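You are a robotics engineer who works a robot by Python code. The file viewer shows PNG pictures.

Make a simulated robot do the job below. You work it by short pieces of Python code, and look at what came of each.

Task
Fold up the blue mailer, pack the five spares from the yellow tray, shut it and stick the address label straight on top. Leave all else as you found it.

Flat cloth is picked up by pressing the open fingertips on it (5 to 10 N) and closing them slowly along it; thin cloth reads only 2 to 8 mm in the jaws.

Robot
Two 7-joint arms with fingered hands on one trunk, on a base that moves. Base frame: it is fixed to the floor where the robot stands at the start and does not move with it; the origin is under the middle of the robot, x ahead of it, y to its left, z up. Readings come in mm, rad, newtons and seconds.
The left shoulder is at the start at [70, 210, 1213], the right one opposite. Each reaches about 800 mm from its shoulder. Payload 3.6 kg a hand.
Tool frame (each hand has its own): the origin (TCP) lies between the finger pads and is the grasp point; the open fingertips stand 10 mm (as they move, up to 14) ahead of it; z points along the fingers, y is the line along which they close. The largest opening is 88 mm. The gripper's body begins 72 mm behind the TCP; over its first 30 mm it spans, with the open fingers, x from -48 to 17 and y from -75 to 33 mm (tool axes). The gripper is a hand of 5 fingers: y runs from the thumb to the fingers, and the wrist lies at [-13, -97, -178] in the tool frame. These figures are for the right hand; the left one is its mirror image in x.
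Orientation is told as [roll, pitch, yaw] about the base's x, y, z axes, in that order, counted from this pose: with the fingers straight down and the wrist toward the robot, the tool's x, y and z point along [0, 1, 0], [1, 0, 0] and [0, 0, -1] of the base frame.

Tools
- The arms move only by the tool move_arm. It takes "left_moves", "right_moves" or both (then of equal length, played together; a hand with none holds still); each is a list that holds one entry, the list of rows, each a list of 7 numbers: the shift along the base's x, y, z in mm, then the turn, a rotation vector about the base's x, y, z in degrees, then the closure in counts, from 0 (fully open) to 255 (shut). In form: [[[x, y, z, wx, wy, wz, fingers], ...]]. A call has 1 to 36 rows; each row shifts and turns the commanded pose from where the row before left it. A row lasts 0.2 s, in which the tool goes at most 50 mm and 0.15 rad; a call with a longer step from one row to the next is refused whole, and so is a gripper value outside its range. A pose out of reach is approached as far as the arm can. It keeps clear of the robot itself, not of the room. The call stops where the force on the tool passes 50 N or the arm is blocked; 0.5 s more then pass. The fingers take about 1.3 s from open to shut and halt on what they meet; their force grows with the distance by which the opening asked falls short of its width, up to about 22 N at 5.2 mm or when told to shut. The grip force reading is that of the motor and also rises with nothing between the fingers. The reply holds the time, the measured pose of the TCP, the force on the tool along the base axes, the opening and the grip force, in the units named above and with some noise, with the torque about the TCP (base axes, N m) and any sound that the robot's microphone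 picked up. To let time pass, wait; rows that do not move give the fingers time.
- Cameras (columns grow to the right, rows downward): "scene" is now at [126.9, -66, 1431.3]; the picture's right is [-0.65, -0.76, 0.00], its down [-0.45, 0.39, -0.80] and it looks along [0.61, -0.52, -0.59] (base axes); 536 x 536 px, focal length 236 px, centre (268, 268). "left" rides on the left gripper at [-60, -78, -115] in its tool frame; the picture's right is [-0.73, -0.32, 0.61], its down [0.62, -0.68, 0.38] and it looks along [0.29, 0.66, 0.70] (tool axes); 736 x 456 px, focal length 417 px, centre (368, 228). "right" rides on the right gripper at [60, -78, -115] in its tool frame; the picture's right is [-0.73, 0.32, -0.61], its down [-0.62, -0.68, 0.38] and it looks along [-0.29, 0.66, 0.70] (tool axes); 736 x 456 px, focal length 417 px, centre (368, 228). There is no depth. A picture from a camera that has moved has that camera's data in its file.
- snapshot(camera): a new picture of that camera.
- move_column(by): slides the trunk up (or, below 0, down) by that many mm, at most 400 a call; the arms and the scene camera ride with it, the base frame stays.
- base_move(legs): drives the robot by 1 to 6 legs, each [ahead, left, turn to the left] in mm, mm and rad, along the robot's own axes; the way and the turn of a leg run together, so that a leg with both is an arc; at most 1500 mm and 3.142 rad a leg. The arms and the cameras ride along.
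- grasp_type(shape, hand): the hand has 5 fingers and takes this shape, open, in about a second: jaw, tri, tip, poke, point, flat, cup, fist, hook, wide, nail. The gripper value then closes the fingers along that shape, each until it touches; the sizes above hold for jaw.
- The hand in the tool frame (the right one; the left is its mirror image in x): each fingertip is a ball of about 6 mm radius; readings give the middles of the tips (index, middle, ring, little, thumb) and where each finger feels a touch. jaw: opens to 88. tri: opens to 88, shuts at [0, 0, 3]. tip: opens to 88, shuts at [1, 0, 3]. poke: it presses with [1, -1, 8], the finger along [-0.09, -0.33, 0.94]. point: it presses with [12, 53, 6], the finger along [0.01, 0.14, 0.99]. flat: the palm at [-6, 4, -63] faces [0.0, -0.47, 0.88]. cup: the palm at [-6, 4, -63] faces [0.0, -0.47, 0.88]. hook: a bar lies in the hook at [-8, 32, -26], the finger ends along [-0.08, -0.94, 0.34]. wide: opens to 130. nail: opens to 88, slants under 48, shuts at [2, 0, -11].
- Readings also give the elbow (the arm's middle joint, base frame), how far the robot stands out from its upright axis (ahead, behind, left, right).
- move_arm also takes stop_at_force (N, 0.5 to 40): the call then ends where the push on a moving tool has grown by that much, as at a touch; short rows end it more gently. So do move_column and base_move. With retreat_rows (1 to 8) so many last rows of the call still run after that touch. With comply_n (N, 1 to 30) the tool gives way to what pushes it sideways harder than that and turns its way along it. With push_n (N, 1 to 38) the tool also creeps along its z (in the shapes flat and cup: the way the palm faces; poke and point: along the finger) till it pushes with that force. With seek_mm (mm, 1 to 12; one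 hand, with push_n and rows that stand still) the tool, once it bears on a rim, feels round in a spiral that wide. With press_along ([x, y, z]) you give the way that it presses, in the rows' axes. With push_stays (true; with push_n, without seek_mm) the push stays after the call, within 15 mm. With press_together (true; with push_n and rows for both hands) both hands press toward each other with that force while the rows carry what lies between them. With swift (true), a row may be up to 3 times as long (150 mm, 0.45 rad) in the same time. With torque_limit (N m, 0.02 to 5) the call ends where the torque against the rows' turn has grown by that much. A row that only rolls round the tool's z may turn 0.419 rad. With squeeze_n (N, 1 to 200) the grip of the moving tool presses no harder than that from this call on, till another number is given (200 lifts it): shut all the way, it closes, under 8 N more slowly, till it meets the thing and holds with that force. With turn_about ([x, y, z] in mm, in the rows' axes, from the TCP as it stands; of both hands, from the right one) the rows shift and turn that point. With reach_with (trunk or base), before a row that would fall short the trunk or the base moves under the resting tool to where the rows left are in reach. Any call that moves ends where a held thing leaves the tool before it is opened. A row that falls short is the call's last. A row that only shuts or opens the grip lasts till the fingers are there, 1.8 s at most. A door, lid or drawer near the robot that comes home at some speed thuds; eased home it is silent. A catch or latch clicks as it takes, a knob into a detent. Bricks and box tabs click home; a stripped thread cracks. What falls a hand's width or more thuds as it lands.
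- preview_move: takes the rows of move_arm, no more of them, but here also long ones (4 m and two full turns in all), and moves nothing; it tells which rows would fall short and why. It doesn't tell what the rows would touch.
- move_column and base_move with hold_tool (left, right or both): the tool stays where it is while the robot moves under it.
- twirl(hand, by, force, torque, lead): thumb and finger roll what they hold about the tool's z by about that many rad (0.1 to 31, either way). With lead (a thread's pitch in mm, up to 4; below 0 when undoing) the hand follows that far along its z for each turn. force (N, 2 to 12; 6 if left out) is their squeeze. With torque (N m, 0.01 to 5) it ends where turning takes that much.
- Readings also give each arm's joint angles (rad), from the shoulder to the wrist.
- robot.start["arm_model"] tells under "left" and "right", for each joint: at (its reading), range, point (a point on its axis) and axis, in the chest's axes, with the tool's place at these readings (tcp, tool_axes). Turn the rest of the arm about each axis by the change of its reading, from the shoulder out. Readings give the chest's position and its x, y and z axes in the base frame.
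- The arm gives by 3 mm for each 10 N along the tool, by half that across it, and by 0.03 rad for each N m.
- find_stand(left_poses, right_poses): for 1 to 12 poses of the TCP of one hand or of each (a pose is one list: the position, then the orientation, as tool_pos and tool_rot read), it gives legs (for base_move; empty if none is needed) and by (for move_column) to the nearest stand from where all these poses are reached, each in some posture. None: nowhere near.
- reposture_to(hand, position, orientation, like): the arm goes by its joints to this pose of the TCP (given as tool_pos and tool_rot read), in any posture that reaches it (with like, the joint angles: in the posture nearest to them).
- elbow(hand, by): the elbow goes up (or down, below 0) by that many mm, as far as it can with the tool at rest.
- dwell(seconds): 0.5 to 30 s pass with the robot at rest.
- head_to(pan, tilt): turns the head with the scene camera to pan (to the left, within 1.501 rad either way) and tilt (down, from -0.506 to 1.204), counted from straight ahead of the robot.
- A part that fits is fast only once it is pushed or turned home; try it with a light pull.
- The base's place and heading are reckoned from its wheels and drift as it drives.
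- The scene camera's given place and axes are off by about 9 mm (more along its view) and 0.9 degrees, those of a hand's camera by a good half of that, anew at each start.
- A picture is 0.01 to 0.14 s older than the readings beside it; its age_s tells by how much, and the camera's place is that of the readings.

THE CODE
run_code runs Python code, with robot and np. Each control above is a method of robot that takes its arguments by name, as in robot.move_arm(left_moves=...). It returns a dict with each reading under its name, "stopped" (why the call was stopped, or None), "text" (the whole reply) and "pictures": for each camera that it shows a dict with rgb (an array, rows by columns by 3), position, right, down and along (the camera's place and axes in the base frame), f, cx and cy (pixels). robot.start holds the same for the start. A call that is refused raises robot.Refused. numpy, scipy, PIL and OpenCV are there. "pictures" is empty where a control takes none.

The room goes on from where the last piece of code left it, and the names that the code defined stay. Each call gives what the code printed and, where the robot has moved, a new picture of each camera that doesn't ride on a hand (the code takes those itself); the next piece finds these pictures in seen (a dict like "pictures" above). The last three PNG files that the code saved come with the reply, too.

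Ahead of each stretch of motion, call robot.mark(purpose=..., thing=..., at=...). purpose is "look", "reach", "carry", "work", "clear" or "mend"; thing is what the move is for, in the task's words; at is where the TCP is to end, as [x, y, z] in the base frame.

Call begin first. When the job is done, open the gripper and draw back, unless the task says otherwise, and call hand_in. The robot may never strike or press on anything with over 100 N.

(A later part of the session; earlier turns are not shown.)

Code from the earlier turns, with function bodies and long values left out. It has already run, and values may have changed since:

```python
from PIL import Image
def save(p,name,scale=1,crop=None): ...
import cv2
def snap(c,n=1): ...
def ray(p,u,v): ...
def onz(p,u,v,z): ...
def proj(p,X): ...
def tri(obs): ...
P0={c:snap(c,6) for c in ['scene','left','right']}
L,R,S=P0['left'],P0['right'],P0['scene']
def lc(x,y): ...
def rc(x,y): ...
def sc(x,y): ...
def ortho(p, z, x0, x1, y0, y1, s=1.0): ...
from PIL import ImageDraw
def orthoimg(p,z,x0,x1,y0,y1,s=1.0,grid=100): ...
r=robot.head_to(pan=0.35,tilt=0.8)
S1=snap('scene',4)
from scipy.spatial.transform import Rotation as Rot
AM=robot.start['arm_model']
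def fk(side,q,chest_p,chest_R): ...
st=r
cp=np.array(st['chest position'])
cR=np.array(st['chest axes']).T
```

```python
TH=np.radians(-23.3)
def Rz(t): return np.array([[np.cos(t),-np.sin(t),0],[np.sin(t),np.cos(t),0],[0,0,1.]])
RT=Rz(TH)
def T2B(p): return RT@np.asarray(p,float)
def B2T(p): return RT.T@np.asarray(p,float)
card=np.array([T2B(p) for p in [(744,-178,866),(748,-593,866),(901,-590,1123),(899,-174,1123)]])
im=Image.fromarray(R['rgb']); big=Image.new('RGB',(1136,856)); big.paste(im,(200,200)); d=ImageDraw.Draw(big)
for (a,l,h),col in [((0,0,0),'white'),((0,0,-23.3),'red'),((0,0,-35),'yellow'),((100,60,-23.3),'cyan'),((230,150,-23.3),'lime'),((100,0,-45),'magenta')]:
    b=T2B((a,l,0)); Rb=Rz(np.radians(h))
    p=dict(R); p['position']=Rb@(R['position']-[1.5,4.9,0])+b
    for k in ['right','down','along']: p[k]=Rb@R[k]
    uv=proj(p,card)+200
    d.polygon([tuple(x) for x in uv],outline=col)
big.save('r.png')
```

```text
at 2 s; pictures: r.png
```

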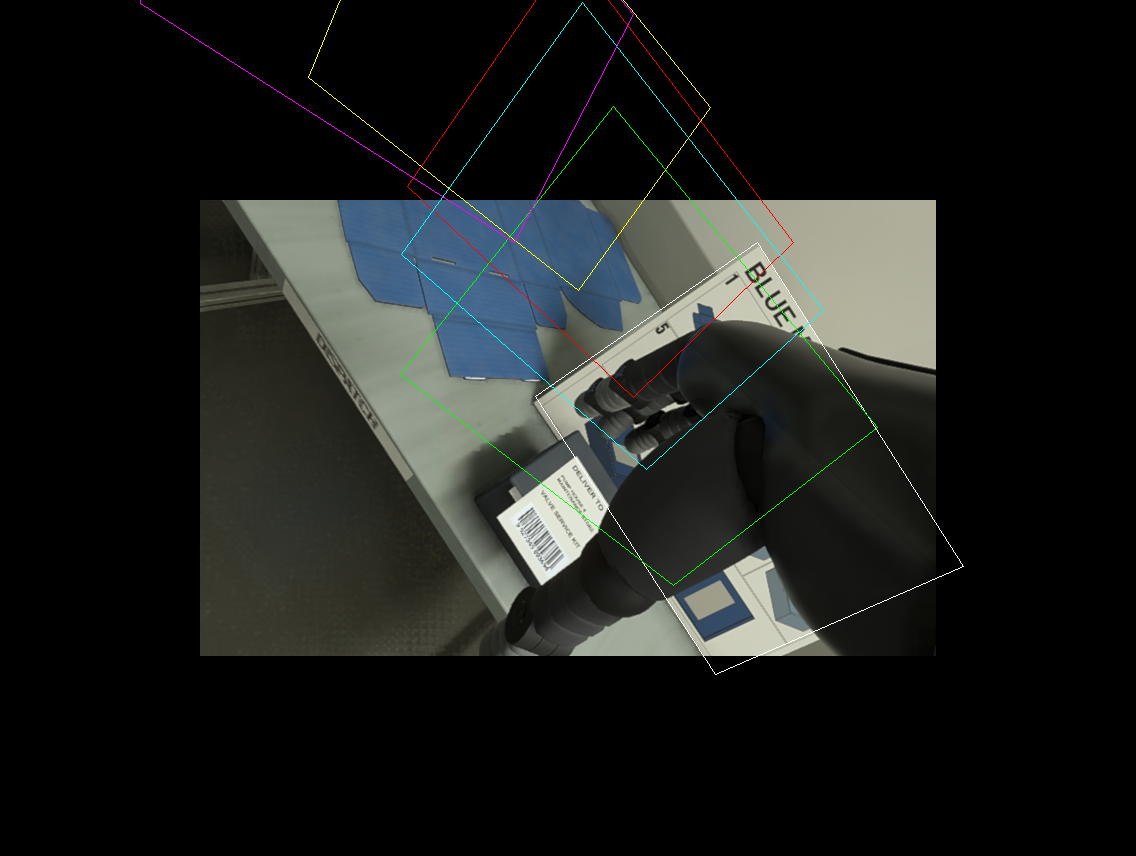

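```python
def leg_to(st,xy,h):
    x,y,h0=st['robot x, y, heading']
    d=Rz(-h0)[:2,:2]@(np.array(xy[:2])-[x,y]); th=h-h0
    if abs(th)>1e-4:
        V=np.array([[np.sin(th),-(1-np.cos(th))],[1-np.cos(th),np.sin(th)]])/th
        d=np.linalg.solve(V,d)
    return [float(d[0]),float(d[1]),float(th)]
robot.mark(purpose="reach",thing="blue mailer",at=[float(v) for v in T2B((767,104,1159))])
st=robot.base_move(legs=[leg_to(st,T2B((100,65,0)),TH)])
print(st['stopped'],st['robot x, y, heading'],st['stands out'])
P1={c:snap(c,4) for c in ['scene','left','right']}
save(P1['right'],'r.png',2)
save(P1['left'],'l.png',2)
```

```text
None [109.8, 18.5, -0.403] [630.0, 267.0, 307.0, 566.0]
at 3 s; pictures: scene, r.png, l.png
```

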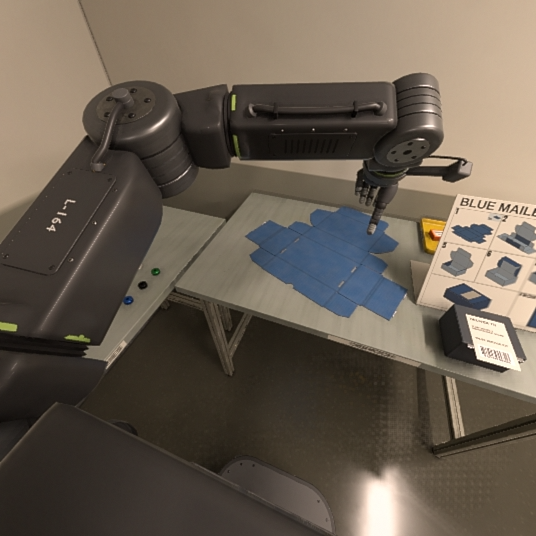

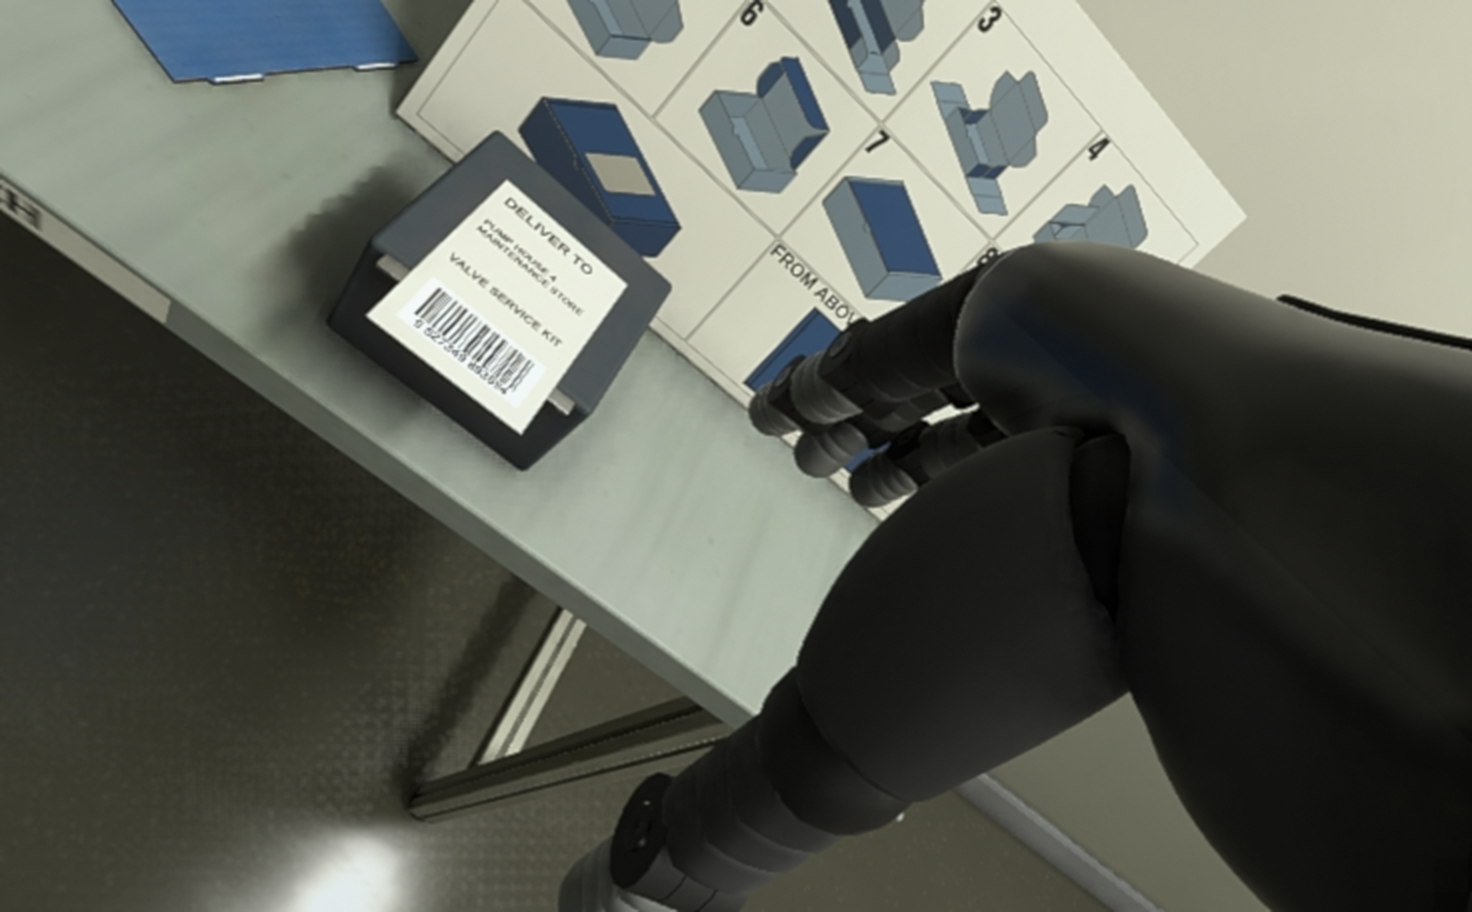

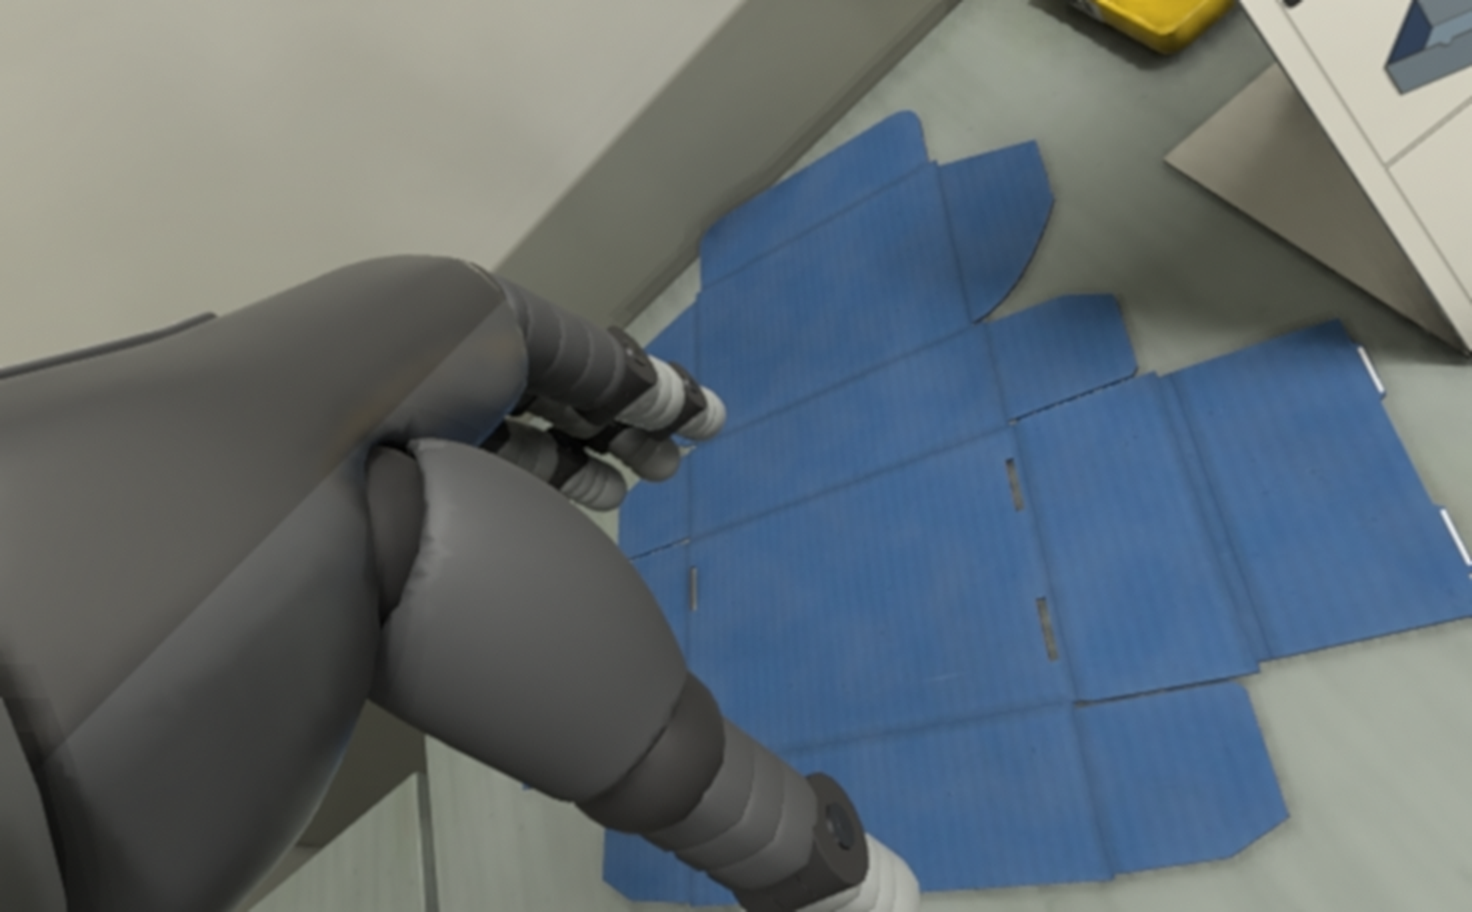

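```python
st=robot.base_move(legs=[leg_to(st,T2B((205,140,0)),TH)])
print(st['stopped'],st['robot x, y, heading'],st['stands out'])
robot.mark(purpose="look",thing="blue mailer",at=[float(v) for v in st['left_tool_pos']])
st=robot.head_to(pan=-0.1,tilt=0.8)
P2={c:snap(c,4) for c in ['scene','left','right']}
save(P2['right'],'r.png',2)
save(P2['left'],'l.png',2)
```

```text
None [240.6, 44.6, -0.411] [630.0, 267.0, 307.0, 567.0]
at 7 s; pictures: scene, r.png, l.png
```

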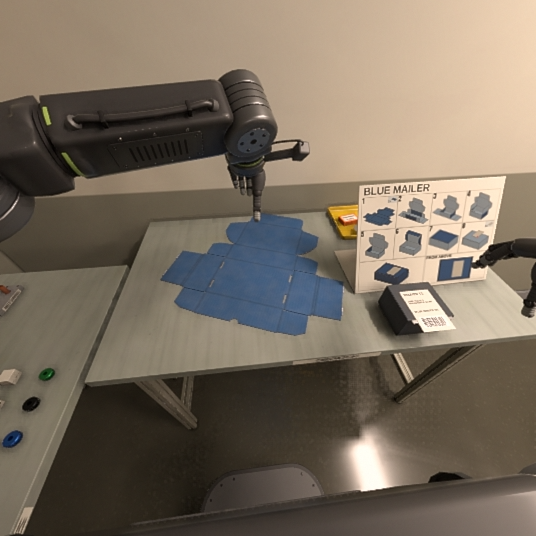

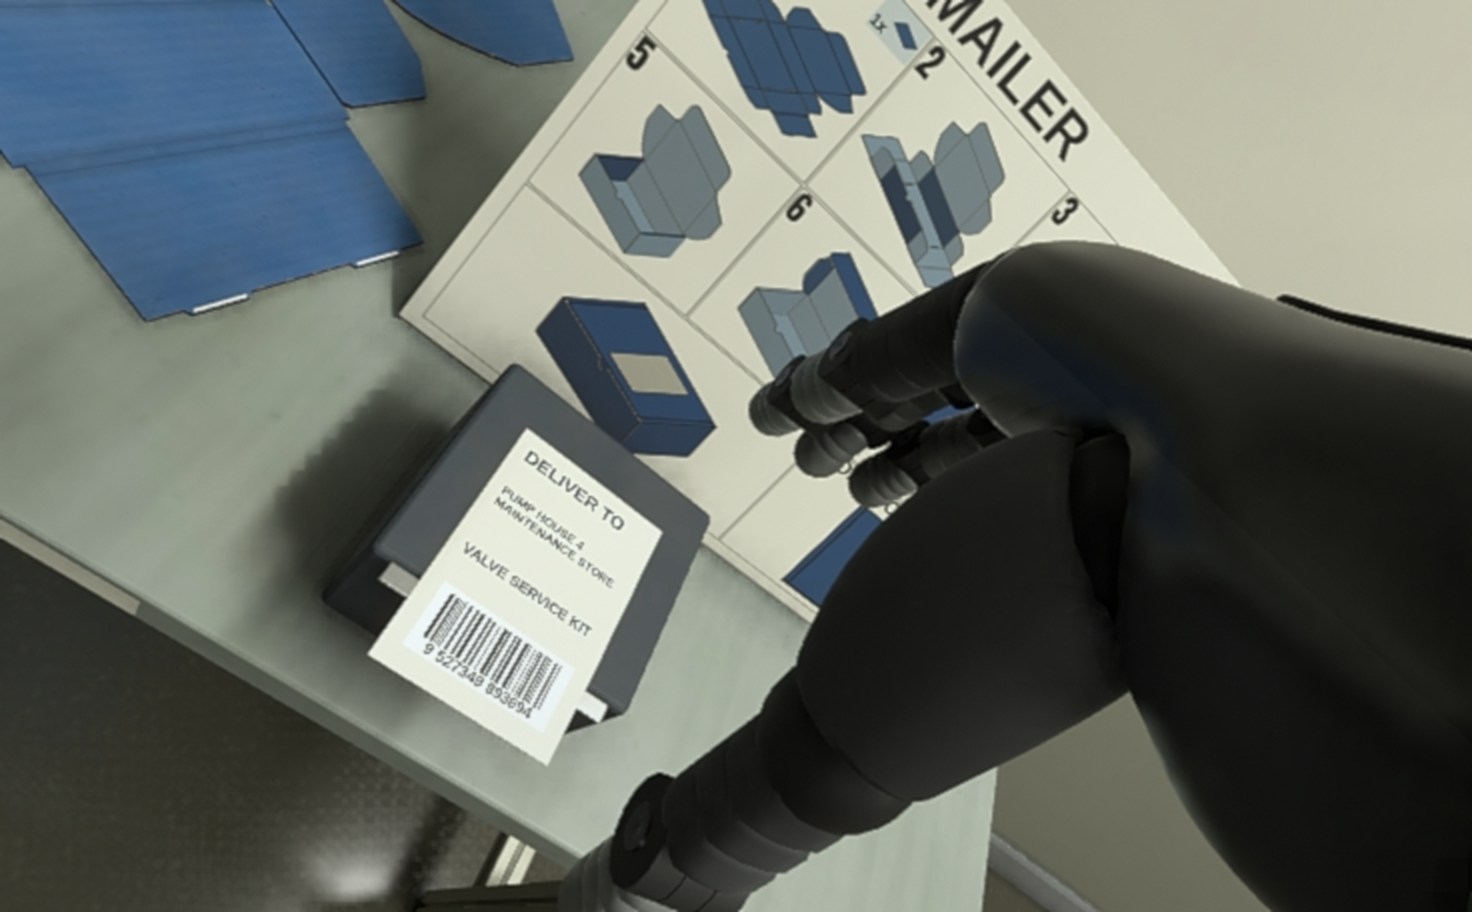

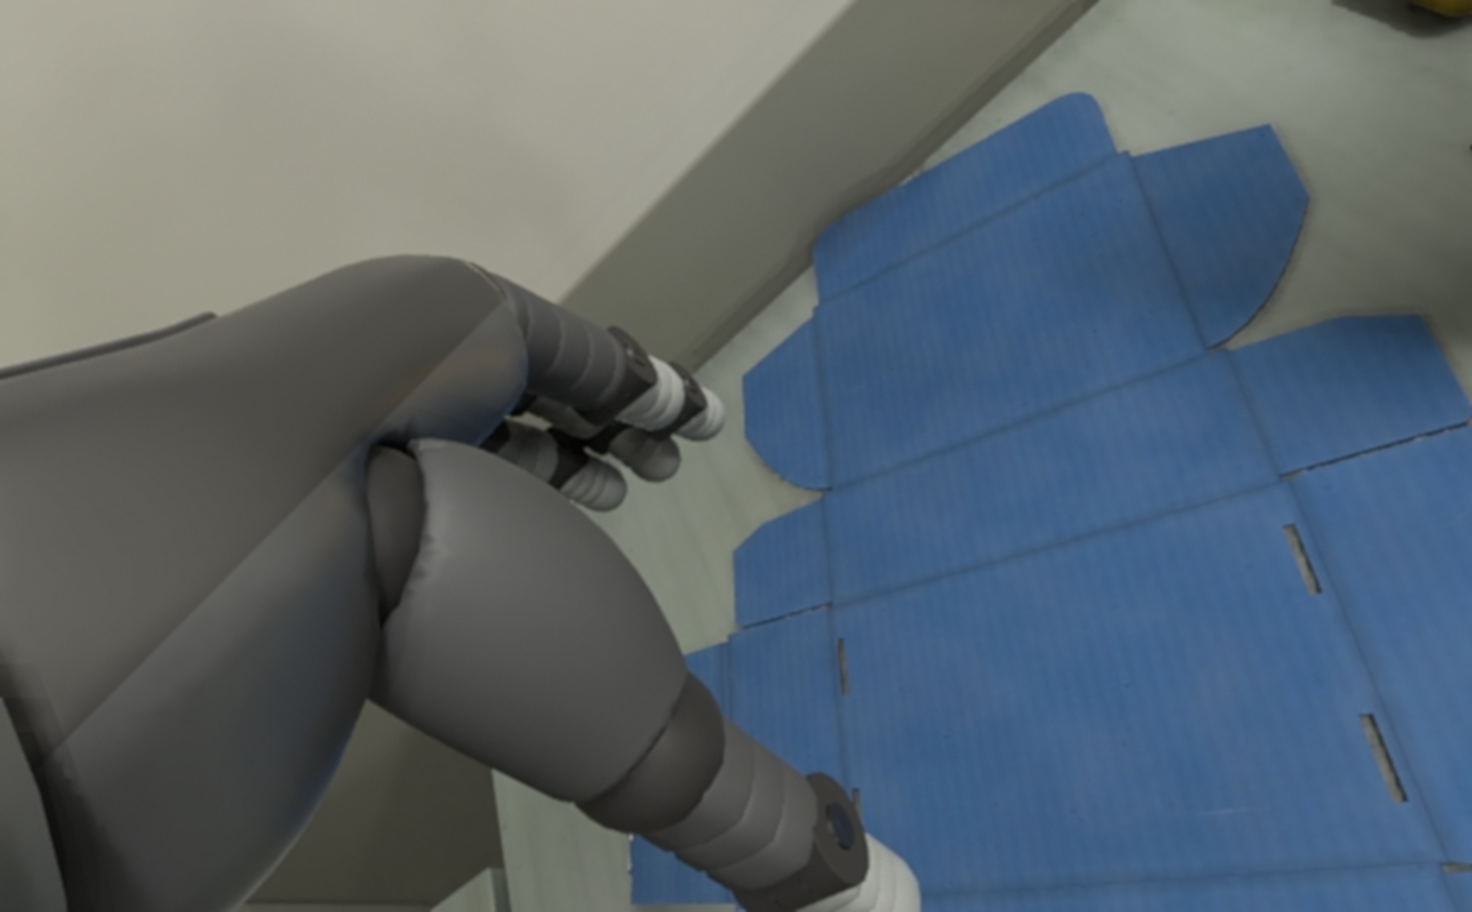

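```python
S2=snap('scene',8)
save(S2,'s.png',7,(320,170,515,340))
def toT(p):
    q=dict(p)
    for k in ['position','right','down','along']: q[k]=RT.T@np.asarray(p[k],float)
    return q
orthoimg(toT(S2),866,500,1300,-700,600,1.0).save('l.png')
# card rectified from the right camera
def rect(p,c,w=1200,h=860):
    s,t=np.meshgrid(np.linspace(0,1,w),np.linspace(0,1,h))
    W=c[3]+s[...,None]*(c[2]-c[3])+t[...,None]*(c[0]-c[3])
    uv=proj(p,W).astype(np.float32)
    return cv2.remap(p['rgb'],uv[...,0],uv[...,1],cv2.INTER_CUBIC)
Image.fromarray(np.hstack([rect(P1['right'],card,900,650),rect(P2['right'],card,900,650)])).save('r.png')
print(st['text'])
```

```text
time_s: 6.8
left_tool_pos: [749.5, -212.8, 1158.1]
left_tool_rot: [0.0, -0.001, -0.408]
left_contact_force: [0.3, 1.1, -0.4]
left_wrist_torque: [-0.01, 0.0, -0.01]
left_finger_gap: 87.8
left_grasp_force: 0.1
left_shape: jaw
left_fingertips: [[-5.0, 49.5, 1.4], [8.5, 50.0, 3.5], [23.3, 49.5, -0.4], [35.9, 47.7, -15.2], [-0.1, -50.3, 0.8]]
left_joint angles: [1.939, 0.216, -1.655, 1.499, 1.307, -1.412, 1.314]
left_elbow: [666.4, 132.0, 1321.8]
right_tool_pos: [388.3, -474.1, 1120.9]
right_tool_rot: [0.001, 0.001, -0.406]
right_contact_force: [-0.4, 0.0, 0.6]
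right_wrist_torque: [-0.01, 0.01, 0.01]
right_finger_gap: 87.4
right_grasp_force: 0.0
right_shape: jaw
right_fingertips: [[5.2, 48.8, 2.5], [-8.7, 49.8, 3.3], [-22.4, 49.7, 0.2], [-36.2, 47.7, -16.1], [-0.5, -50.7, 0.9]]
right_joint angles: [-1.084, 1.173, 1.56, 2.327, 1.508, -1.414, 0.363]
right_elbow: [32.3, -416.2, 1168.9]
trunk travel left (down, up): [-749.0, 191.0]
robot x, y, heading: [240.6, 44.6, -0.411]
stands out: [631.0, 267.0, 307.0, 566.0]
chest position: [245.0, 40.9, 1213.0]
chest axes: [[0.918, -0.3965, -0.002], [0.3965, 0.918, 0.0016], [0.0012, -0.0022, 1.0]]
head pan, tilt: [-0.101, 0.799]
at 7 s; pictures: s.png, l.png, r.png
```

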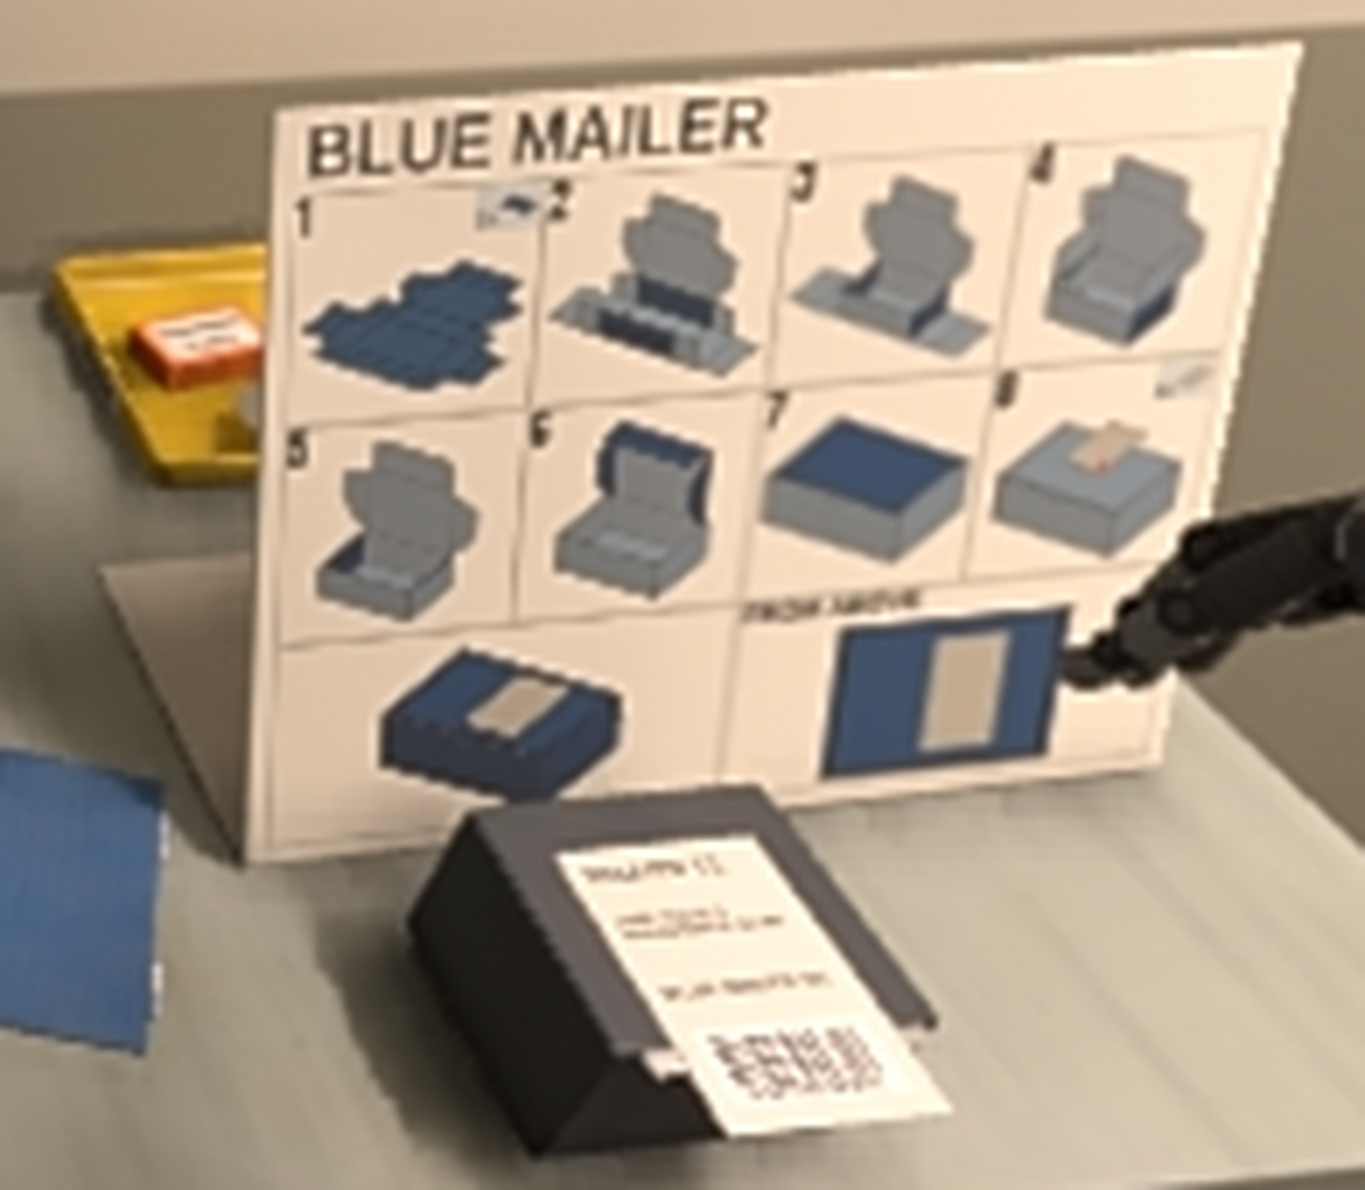

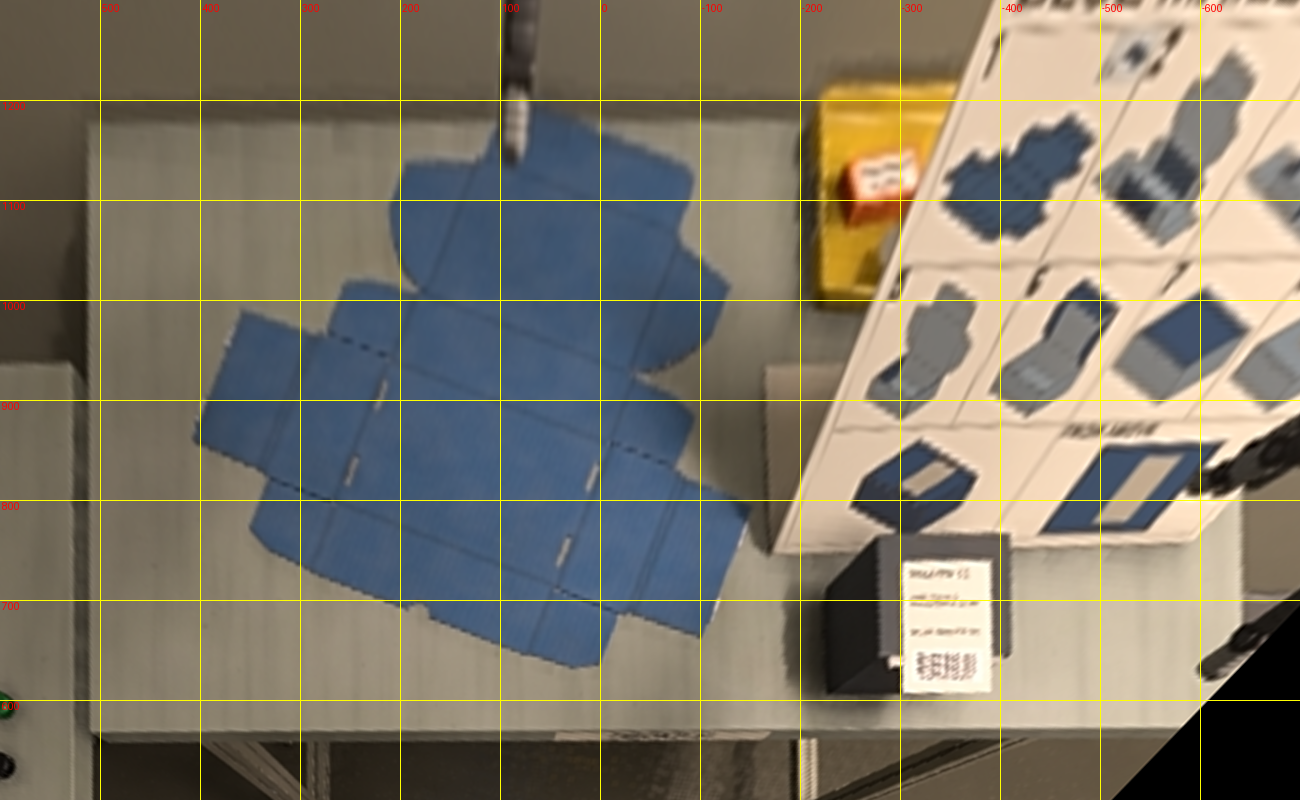

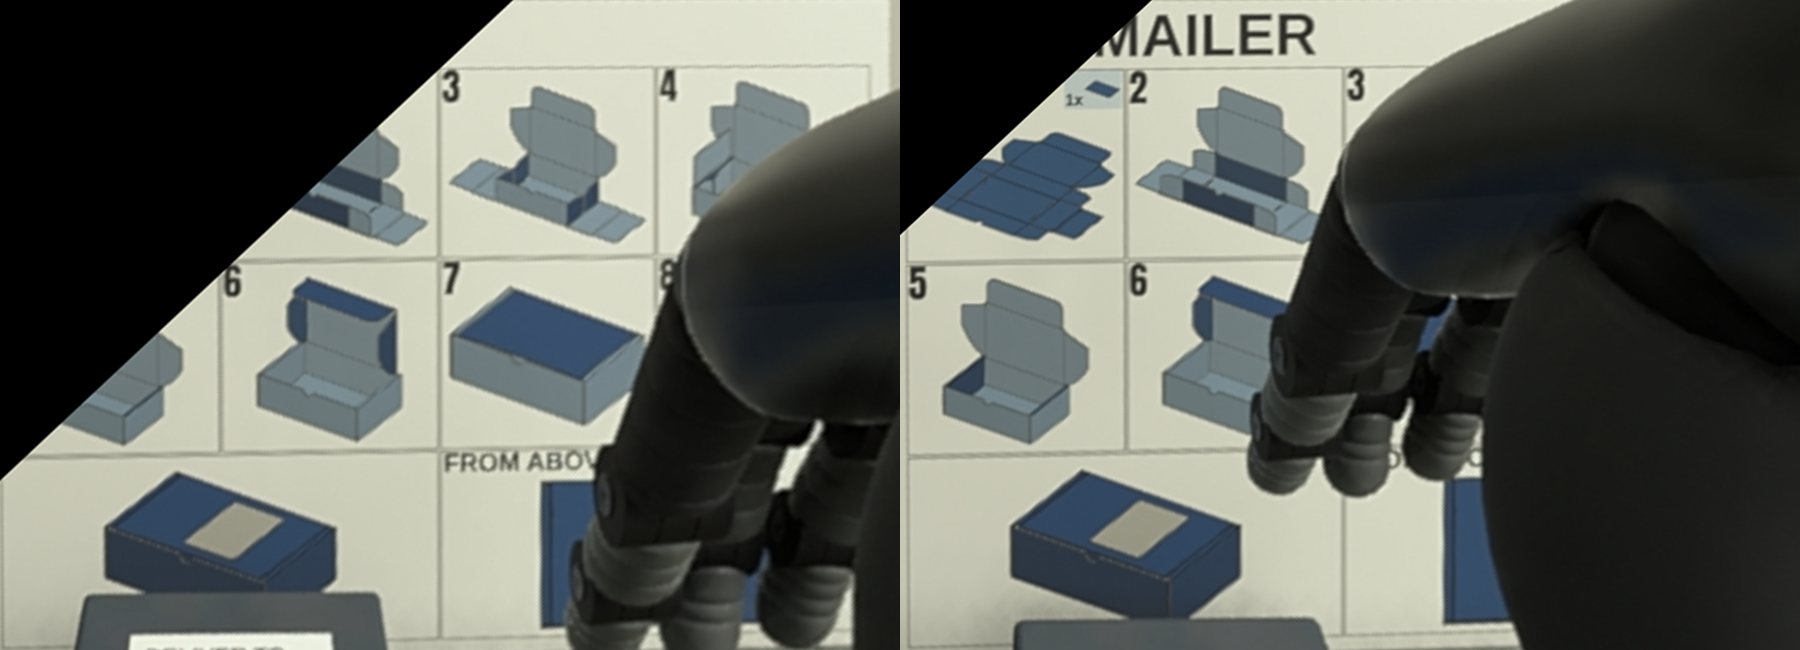

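```python
from scipy.optimize import least_squares
from scipy.spatial.transform import Slerp
R0=np.array([[0,1,0],[1,0,0],[0,0,-1.]]).T
def Rx(d): return Rot.from_euler('x',d,degrees=True).as_matrix()
def Ry(d): return Rot.from_euler('y',d,degrees=True).as_matrix()
def Rzd(d): return Rot.from_euler('z',d,degrees=True).as_matrix()
def ori(yaw=0,tilt=0,roll=0):
    # table frame. tilt>0: fingers swing ahead (wrist goes back/down); roll about the hand's heading
    return Rzd(yaw)@Ry(-tilt)@Rx(roll)@R0
def pose(s,side):
    return B2T(s[side+'_tool_pos']), RT.T@Rot.from_euler('xyz',s[side+'_tool_rot']).as_matrix()@R0
def chest(s,dz=0,da=0,dl=0): return B2T(s['chest position'])+[da,dl,dz], RT.T@np.array(s['chest axes']).T
def ik(side,p,Rt,ch,q0,w=0.02,qref=None):
    rg=np.array(AM[side]['range']); q=np.clip(np.array(q0,float),rg[:,0],rg[:,1])
    for it in range(80):
        t,Rm,pts,ax=fk(side,q,*ch)
        e=np.r_[(p-t)/200,Rot.from_matrix(Rt@Rm.T).as_rotvec()]
        J=np.vstack([np.cross(ax,t-pts).T/200,ax.T])
        mid=rg.mean(1); half=(rg[:,1]-rg[:,0])/2
        g=-w*((q-mid)/half)**5*4
        Jp=J.T@np.linalg.inv(J@J.T+1e-3*np.eye(6))
        dq=Jp@e+(np.eye(7)-Jp@J)@g*(it<60)
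        n=np.abs(dq).max()
        if n>0.25: dq*=0.25/n
        q=np.clip(q+dq,rg[:,0],rg[:,1])
    t,Rm,pts,ax=fk(side,q,*ch)
    err=np.linalg.norm(p-t)+200*np.linalg.norm(Rot.from_matrix(Rt@Rm.T).as_rotvec())
    return q,err,np.minimum(q-rg[:,0],rg[:,1]-q),pts
qL=np.array(st['left_joint angles']);qR=np.array(st['right_joint angles'])
print(chest(st),pose(st,'left'),pose(st,'right'))
qRn=np.array([0.6,0.5,0.9,1.5,0.5,-0.8,0.3])
for dz,da in [(0,0),(80,0),(150,0),(80,60),(150,60)]:
    print('dz,da',dz,da)
    C=np.array([720,170,866])
    for name,(u,v,z),o in [('frontscoop',(30,-150,5),ori(0,25)),('frontscoop45',(30,-150,5),ori(0,45)),('front up',(30,-60,55),ori(0,-10)),('hold',(50,0,8),ori(70)),('earscoop',(190,110,5),ori(90,25)),('earup',(118,110,55),ori(90,0)),('earend',(118,20,40),ori(90,0)),('sidescoop',(280,0,5),ori(90,25)),('sideup',(110,0,140),ori(90,0)),('sidein',(110,0,50),ori(90,0))]:
        q,e,m,pts=ik('right',C+[v,-u,z],o,chest(st,dz,da),qRn)
        print('  %-12s'%name,np.round(q,2).tolist(),'err %.1f'%e,'margin %.2f j%d'%(m.min(),m.argmin()+1),'elbow',pts[3])
```

```text
(array([ 208.8,  134.5, 1213. ]), array([[ 1.,  0.,  0.],
       [-0.,  1., -0.],
       [-0.,  0.,  1.]])) (array([ 772.5,  101. , 1158.1]), array([[ 0.,  1.,  0.],
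       [ 1., -0., -0.],
       [ 0.,  0., -1.]])) (array([ 544.2, -281.8, 1120.9]), array([[-0.,  1., -0.],
       [ 1.,  0.,  0.],
       [ 0., -0., -1.]]))
dz,da 0 0
  frontscoop   [-0.4, -0.05, -0.75, 2.19, -0.95, -1.0, 0.68] err 0.0 margin 0.33 j4 elbow [176.6 -39.7 923.5]
  frontscoop45 [-0.79, -0.4, -0.44, 2.04, 0.76, 0.16, -1.35] err 10.8 margin 0.00 j2 elbow [ 97.2  57.7 999.5]
  front up     [0.15, -0.4, -0.29, 1.96, -0.66, -1.41, -0.03] err 166.7 margin 0.00 j2 elbow [346.9  53.6 941.6]
  hold         [0.86, 0.47, -1.07, 1.58, 1.16, -1.07, -0.36] err 0.0 margin 0.35 j6 elbow [ 500.9 -190.5 1037.5]
  earscoop     [1.15, 0.21, -0.63, 0.13, 1.76, -1.41, -1.92] err 35.0 margin 0.00 j6 elbow [ 562.5 -121.6 1109.8]
  earup        [1.24, 0.28, -1.19, 0.74, 1.77, -1.29, -1.27] err 0.0 margin 0.12 j6 elbow [ 565.3 -134.3 1125.5]
  earend       [1.1, 0.59, -1.24, 1.4, 1.69, -1.14, -0.94] err 0.0 margin 0.27 j6 elbow [ 520.5 -222.4 1098.4]
  sidescoop    [0.79, 0.81, -0.91, 1.06, 2.21, -1.37, -1.7] err 0.0 margin 0.05 j6 elbow [ 449.6 -281.1 1065. ]
  sideup       [1.36, 0.68, -1.36, 1.6, 1.83, -1.16, -0.75] err 0.0 margin 0.26 j6 elbow [ 527.8 -245.  1164.8]
  sidein       [1.1, 0.63, -1.25, 1.52, 1.66, -1.12, -0.85] err 0.0 margin 0.29 j6 elbow [ 515.3 -232.7 1101.2]
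dz,da 80 0
  frontscoop   [-0.48, -0.11, -0.6, 1.94, -1.08, -0.7, 0.85] err 0.0 margin 0.29 j2 elbow [ 156.7  -22.4 1013.7]
  frontscoop45 [-0.58, -0.2, -0.48, 1.75, 0.91, 0.45, -1.25] err 0.0 margin 0.20 j2 elbow [ 133.2   -0.5 1030.2]
  front up     [0.07, -0.4, -0.3, 1.8, -0.52, -1.41, 0.15] err 45.9 margin 0.00 j2 elbow [ 323.7   53.7 1016.7]
  hold         [0.64, 0.34, -0.89, 1.39, 1.02, -1.04, -0.59] err 0.0 margin 0.37 j6 elbow [ 467.9 -154.6 1065.8]
  earscoop     [1.06, 0.16, -0.29, 0.03, 1.42, -1.4, -2.07] err 52.7 margin 0.00 j4 elbow [ 555.5 -115.3 1169.9]
  earup        [1.13, 0.06, -0.81, 0.32, 1.42, -1.3, -1.57] err 0.0 margin 0.11 j6 elbow [ 563.2  -72.3 1181.2]
  earend       [0.89, 0.49, -1.09, 1.23, 1.55, -1.13, -1.1] err 0.0 margin 0.28 j6 elbow [ 505.2 -195.1 1126.3]
  sidescoop    [0.78, 0.63, -0.94, 0.69, 2.19, -1.41, -1.95] err 2.3 margin 0.00 j6 elbow [ 472.  -235.8 1118.8]
  sideup       [1.13, 0.64, -1.26, 1.53, 1.68, -1.13, -0.84] err 0.0 margin 0.29 j6 elbow [ 517.1 -234.7 1188.2]
  sidein       [0.88, 0.54, -1.12, 1.37, 1.53, -1.11, -1.0] err 0.0 margin 0.30 j6 elbow [ 498.2 -208.7 1127.4]
dz,da 150 0
  frontscoop   [-0.61, -0.4, -0.08, 1.71, -0.26, -0.04, -0.38] err 117.6 margin 0.00 j2 elbow [ 138.7   48.4 1115.9]
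  frontscoop45 [-0.42, -0.1, -0.55, 1.43, 0.9, 0.66, -1.04] err 0.0 margin 0.30 j2 elbow [ 176.1  -27.8 1075.3]
  front up     [0.13, -0.16, -0.49, 1.63, -0.3, -1.4, 0.48] err 0.0 margin 0.01 j6 elbow [ 341.2  -10.5 1068.7]
  hold         [0.53, 0.19, -0.74, 1.15, 0.95, -0.98, -0.84] err 0.0 margin 0.44 j6 elbow [ 447.9 -114.1 1110.5]
  earscoop     [0.97, 0.14, -0.2, 0.03, 1.32, -1.38, -2.15] err 90.7 margin 0.00 j4 elbow [ 543.5 -112.5 1214.8]
  earup        [1.01, 0.02, -0.57, 0.28, 1.17, -1.23, -1.66] err 30.6 margin 0.18 j6 elbow [ 549.1  -63.8 1220.5]
  earend       [0.76, 0.34, -0.93, 1.0, 1.42, -1.13, -1.3] err 0.0 margin 0.28 j6 elbow [ 492.8 -155.7 1159.8]
  sidescoop    [0.84, 0.34, -0.44, 0.1, 1.65, -1.41, -2.27] err 41.1 margin 0.00 j6 elbow [ 512.1 -166.1 1187.7]
  sideup       [0.94, 0.57, -1.15, 1.42, 1.56, -1.11, -0.95] err 0.0 margin 0.30 j6 elbow [ 502.9 -216.1 1210.4]
  sidein       [0.73, 0.41, -0.97, 1.17, 1.41, -1.11, -1.18] err 0.0 margin 0.30 j6 elbow [ 482.3 -174.4 1157.3]
dz,da 80 60
  frontscoop   [-0.95, -0.4, -0.33, 2.02, -0.66, -0.09, -0.01] err 79.8 margin 0.00 j2 elbow [ 124.9   55.  1109.5]
  frontscoop45 [-0.67, -0.05, -0.63, 1.79, 0.97, 0.63, -1.25] err 0.0 margin 0.35 j2 elbow [ 164.4  -41.6 1039.3]
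  front up     [-0.15, -0.4, -0.4, 1.99, -0.59, -1.41, 0.13] err 44.1 margin 0.00 j2 elbow [ 321.5   56.4 1014.2]
  hold         [0.5, 0.43, -0.9, 1.66, 0.91, -1.06, -0.44] err 0.0 margin 0.35 j6 elbow [ 491.2 -181.6 1049.5]
  earscoop     [0.92, 0.29, -0.75, 0.32, 1.91, -1.41, -1.98] err 10.3 margin 0.00 j6 elbow [ 587.3 -142.4 1128.3]
  earup        [0.98, 0.42, -1.11, 1.08, 1.6, -1.17, -1.17] err 0.0 margin 0.25 j6 elbow [ 584.6 -175.8 1142. ]
  earend       [0.78, 0.63, -1.09, 1.55, 1.46, -1.09, -0.92] err 0.0 margin 0.33 j6 elbow [ 530.9 -233.1 1115.1]
  sidescoop    [0.5, 0.8, -0.75, 1.13, 2.13, -1.31, -1.82] err 0.0 margin 0.10 j6 elbow [ 462.6 -281.4 1103.6]
  sideup       [1.04, 0.76, -1.23, 1.82, 1.58, -1.09, -0.67] err 0.0 margin 0.32 j6 elbow [ 549.4 -265.  1179.3]
  sidein       [0.77, 0.66, -1.1, 1.67, 1.42, -1.08, -0.83] err 0.0 margin 0.34 j6 elbow [ 525.1 -241.8 1116.9]
dz,da 150 60
  frontscoop   [-0.77, -0.4, -0.28, 1.75, 1.1, 0.17, -1.6] err 21.3 margin 0.00 j2 elbow [ 162.9   53.5 1142.4]
  frontscoop45 [-0.53, -0.03, -0.65, 1.48, 0.89, 0.78, -1.02] err 0.0 margin 0.37 j2 elbow [ 202.4  -47.  1086.8]
  front up     [-0.09, -0.2, -0.5, 1.82, -0.42, -1.4, 0.42] err 0.0 margin 0.01 j6 elbow [ 335.8    1.5 1064.3]
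  hold         [0.35, 0.28, -0.73, 1.44, 0.84, -1.01, -0.7] err 0.0 margin 0.41 j6 elbow [ 459.9 -140.2 1088.8]
  earscoop     [0.86, 0.18, -0.3, 0.15, 1.47, -1.41, -2.14] err 37.6 margin 0.00 j6 elbow [ 584.8 -122.1 1187.7]
  earup        [0.85, 0.27, -0.92, 0.81, 1.45, -1.17, -1.38] err 0.0 margin 0.24 j6 elbow [ 575.3 -133.4 1178.1]
  earend       [0.62, 0.5, -0.95, 1.36, 1.36, -1.09, -1.11] err 0.0 margin 0.33 j6 elbow [ 512.  -200.1 1143.7]
  sidescoop    [0.54, 0.61, -0.75, 0.73, 2.07, -1.39, -2.06] err 0.0 margin 0.03 j6 elbow [ 489.5 -234.2 1149.2]
  sideup       [0.83, 0.69, -1.13, 1.71, 1.46, -1.08, -0.79] err 0.0 margin 0.33 j6 elbow [ 531.1 -248.3 1200.3]
  sidein       [0.59, 0.54, -0.97, 1.48, 1.32, -1.08, -1.02] err 0.0 margin 0.34 j6 elbow [ 503.1 -211.4 1143.6]
at 7 s; pictures: none, as the robot has not moved
```

```python
def boxframe(c,h):
    # columns u (right), v (away), z, in table axes
    hh=np.radians(h); v=np.array([np.cos(hh),np.sin(hh),0]); u=np.array([np.sin(hh),-np.cos(hh),0])
    return np.array(c,float),np.stack([u,v,[0,0,1.]],1)
def bortho(pT,bf,u0,u1,v0,v1,s=2.0,z=0,grid=50):
    c,M=bf
    U,V=np.meshgrid(np.arange(u0,u1,1/s),np.arange(v1,v0,-1/s))
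    W=c+np.stack([U,V,np.full_like(U,z)],-1)@M.T
    uv=proj(pT,W).astype(np.float32)-0.5
    im=Image.fromarray(cv2.remap(pT['rgb'],uv[...,0],uv[...,1],cv2.INTER_CUBIC)); d=ImageDraw.Draw(im)
    for u in range(int(np.ceil(u0/grid)*grid),int(u1),grid):
        for v in range(int(np.ceil(v0/grid)*grid),int(v1),grid):
            x,y=(u-u0)*s,(v1-v)*s; d.line([(x-3,y),(x+3,y)],fill='yellow'); d.line([(x,y-3),(x,y+3)],fill='yellow')
        d.text(((u-u0)*s+2,2),str(u),fill='red')
    for v in range(int(np.ceil(v0/grid)*grid),int(v1),grid): d.text((2,(v1-v)*s),str(v),fill='red')
    return im
bf=boxframe((822,115,868),-21.3)
bortho(toT(P1['left']),bf,-300,300,-180,390,2.2).save('l.png')
bortho(toT(P2['left']),bf,-300,300,-180,390,2.2).save('r.png')
bortho(toT(P0['left']),bf,-300,300,-180,390,2.2).save('s.png')
```

```text
at 7 s; pictures: l.png, r.png, s.png
```

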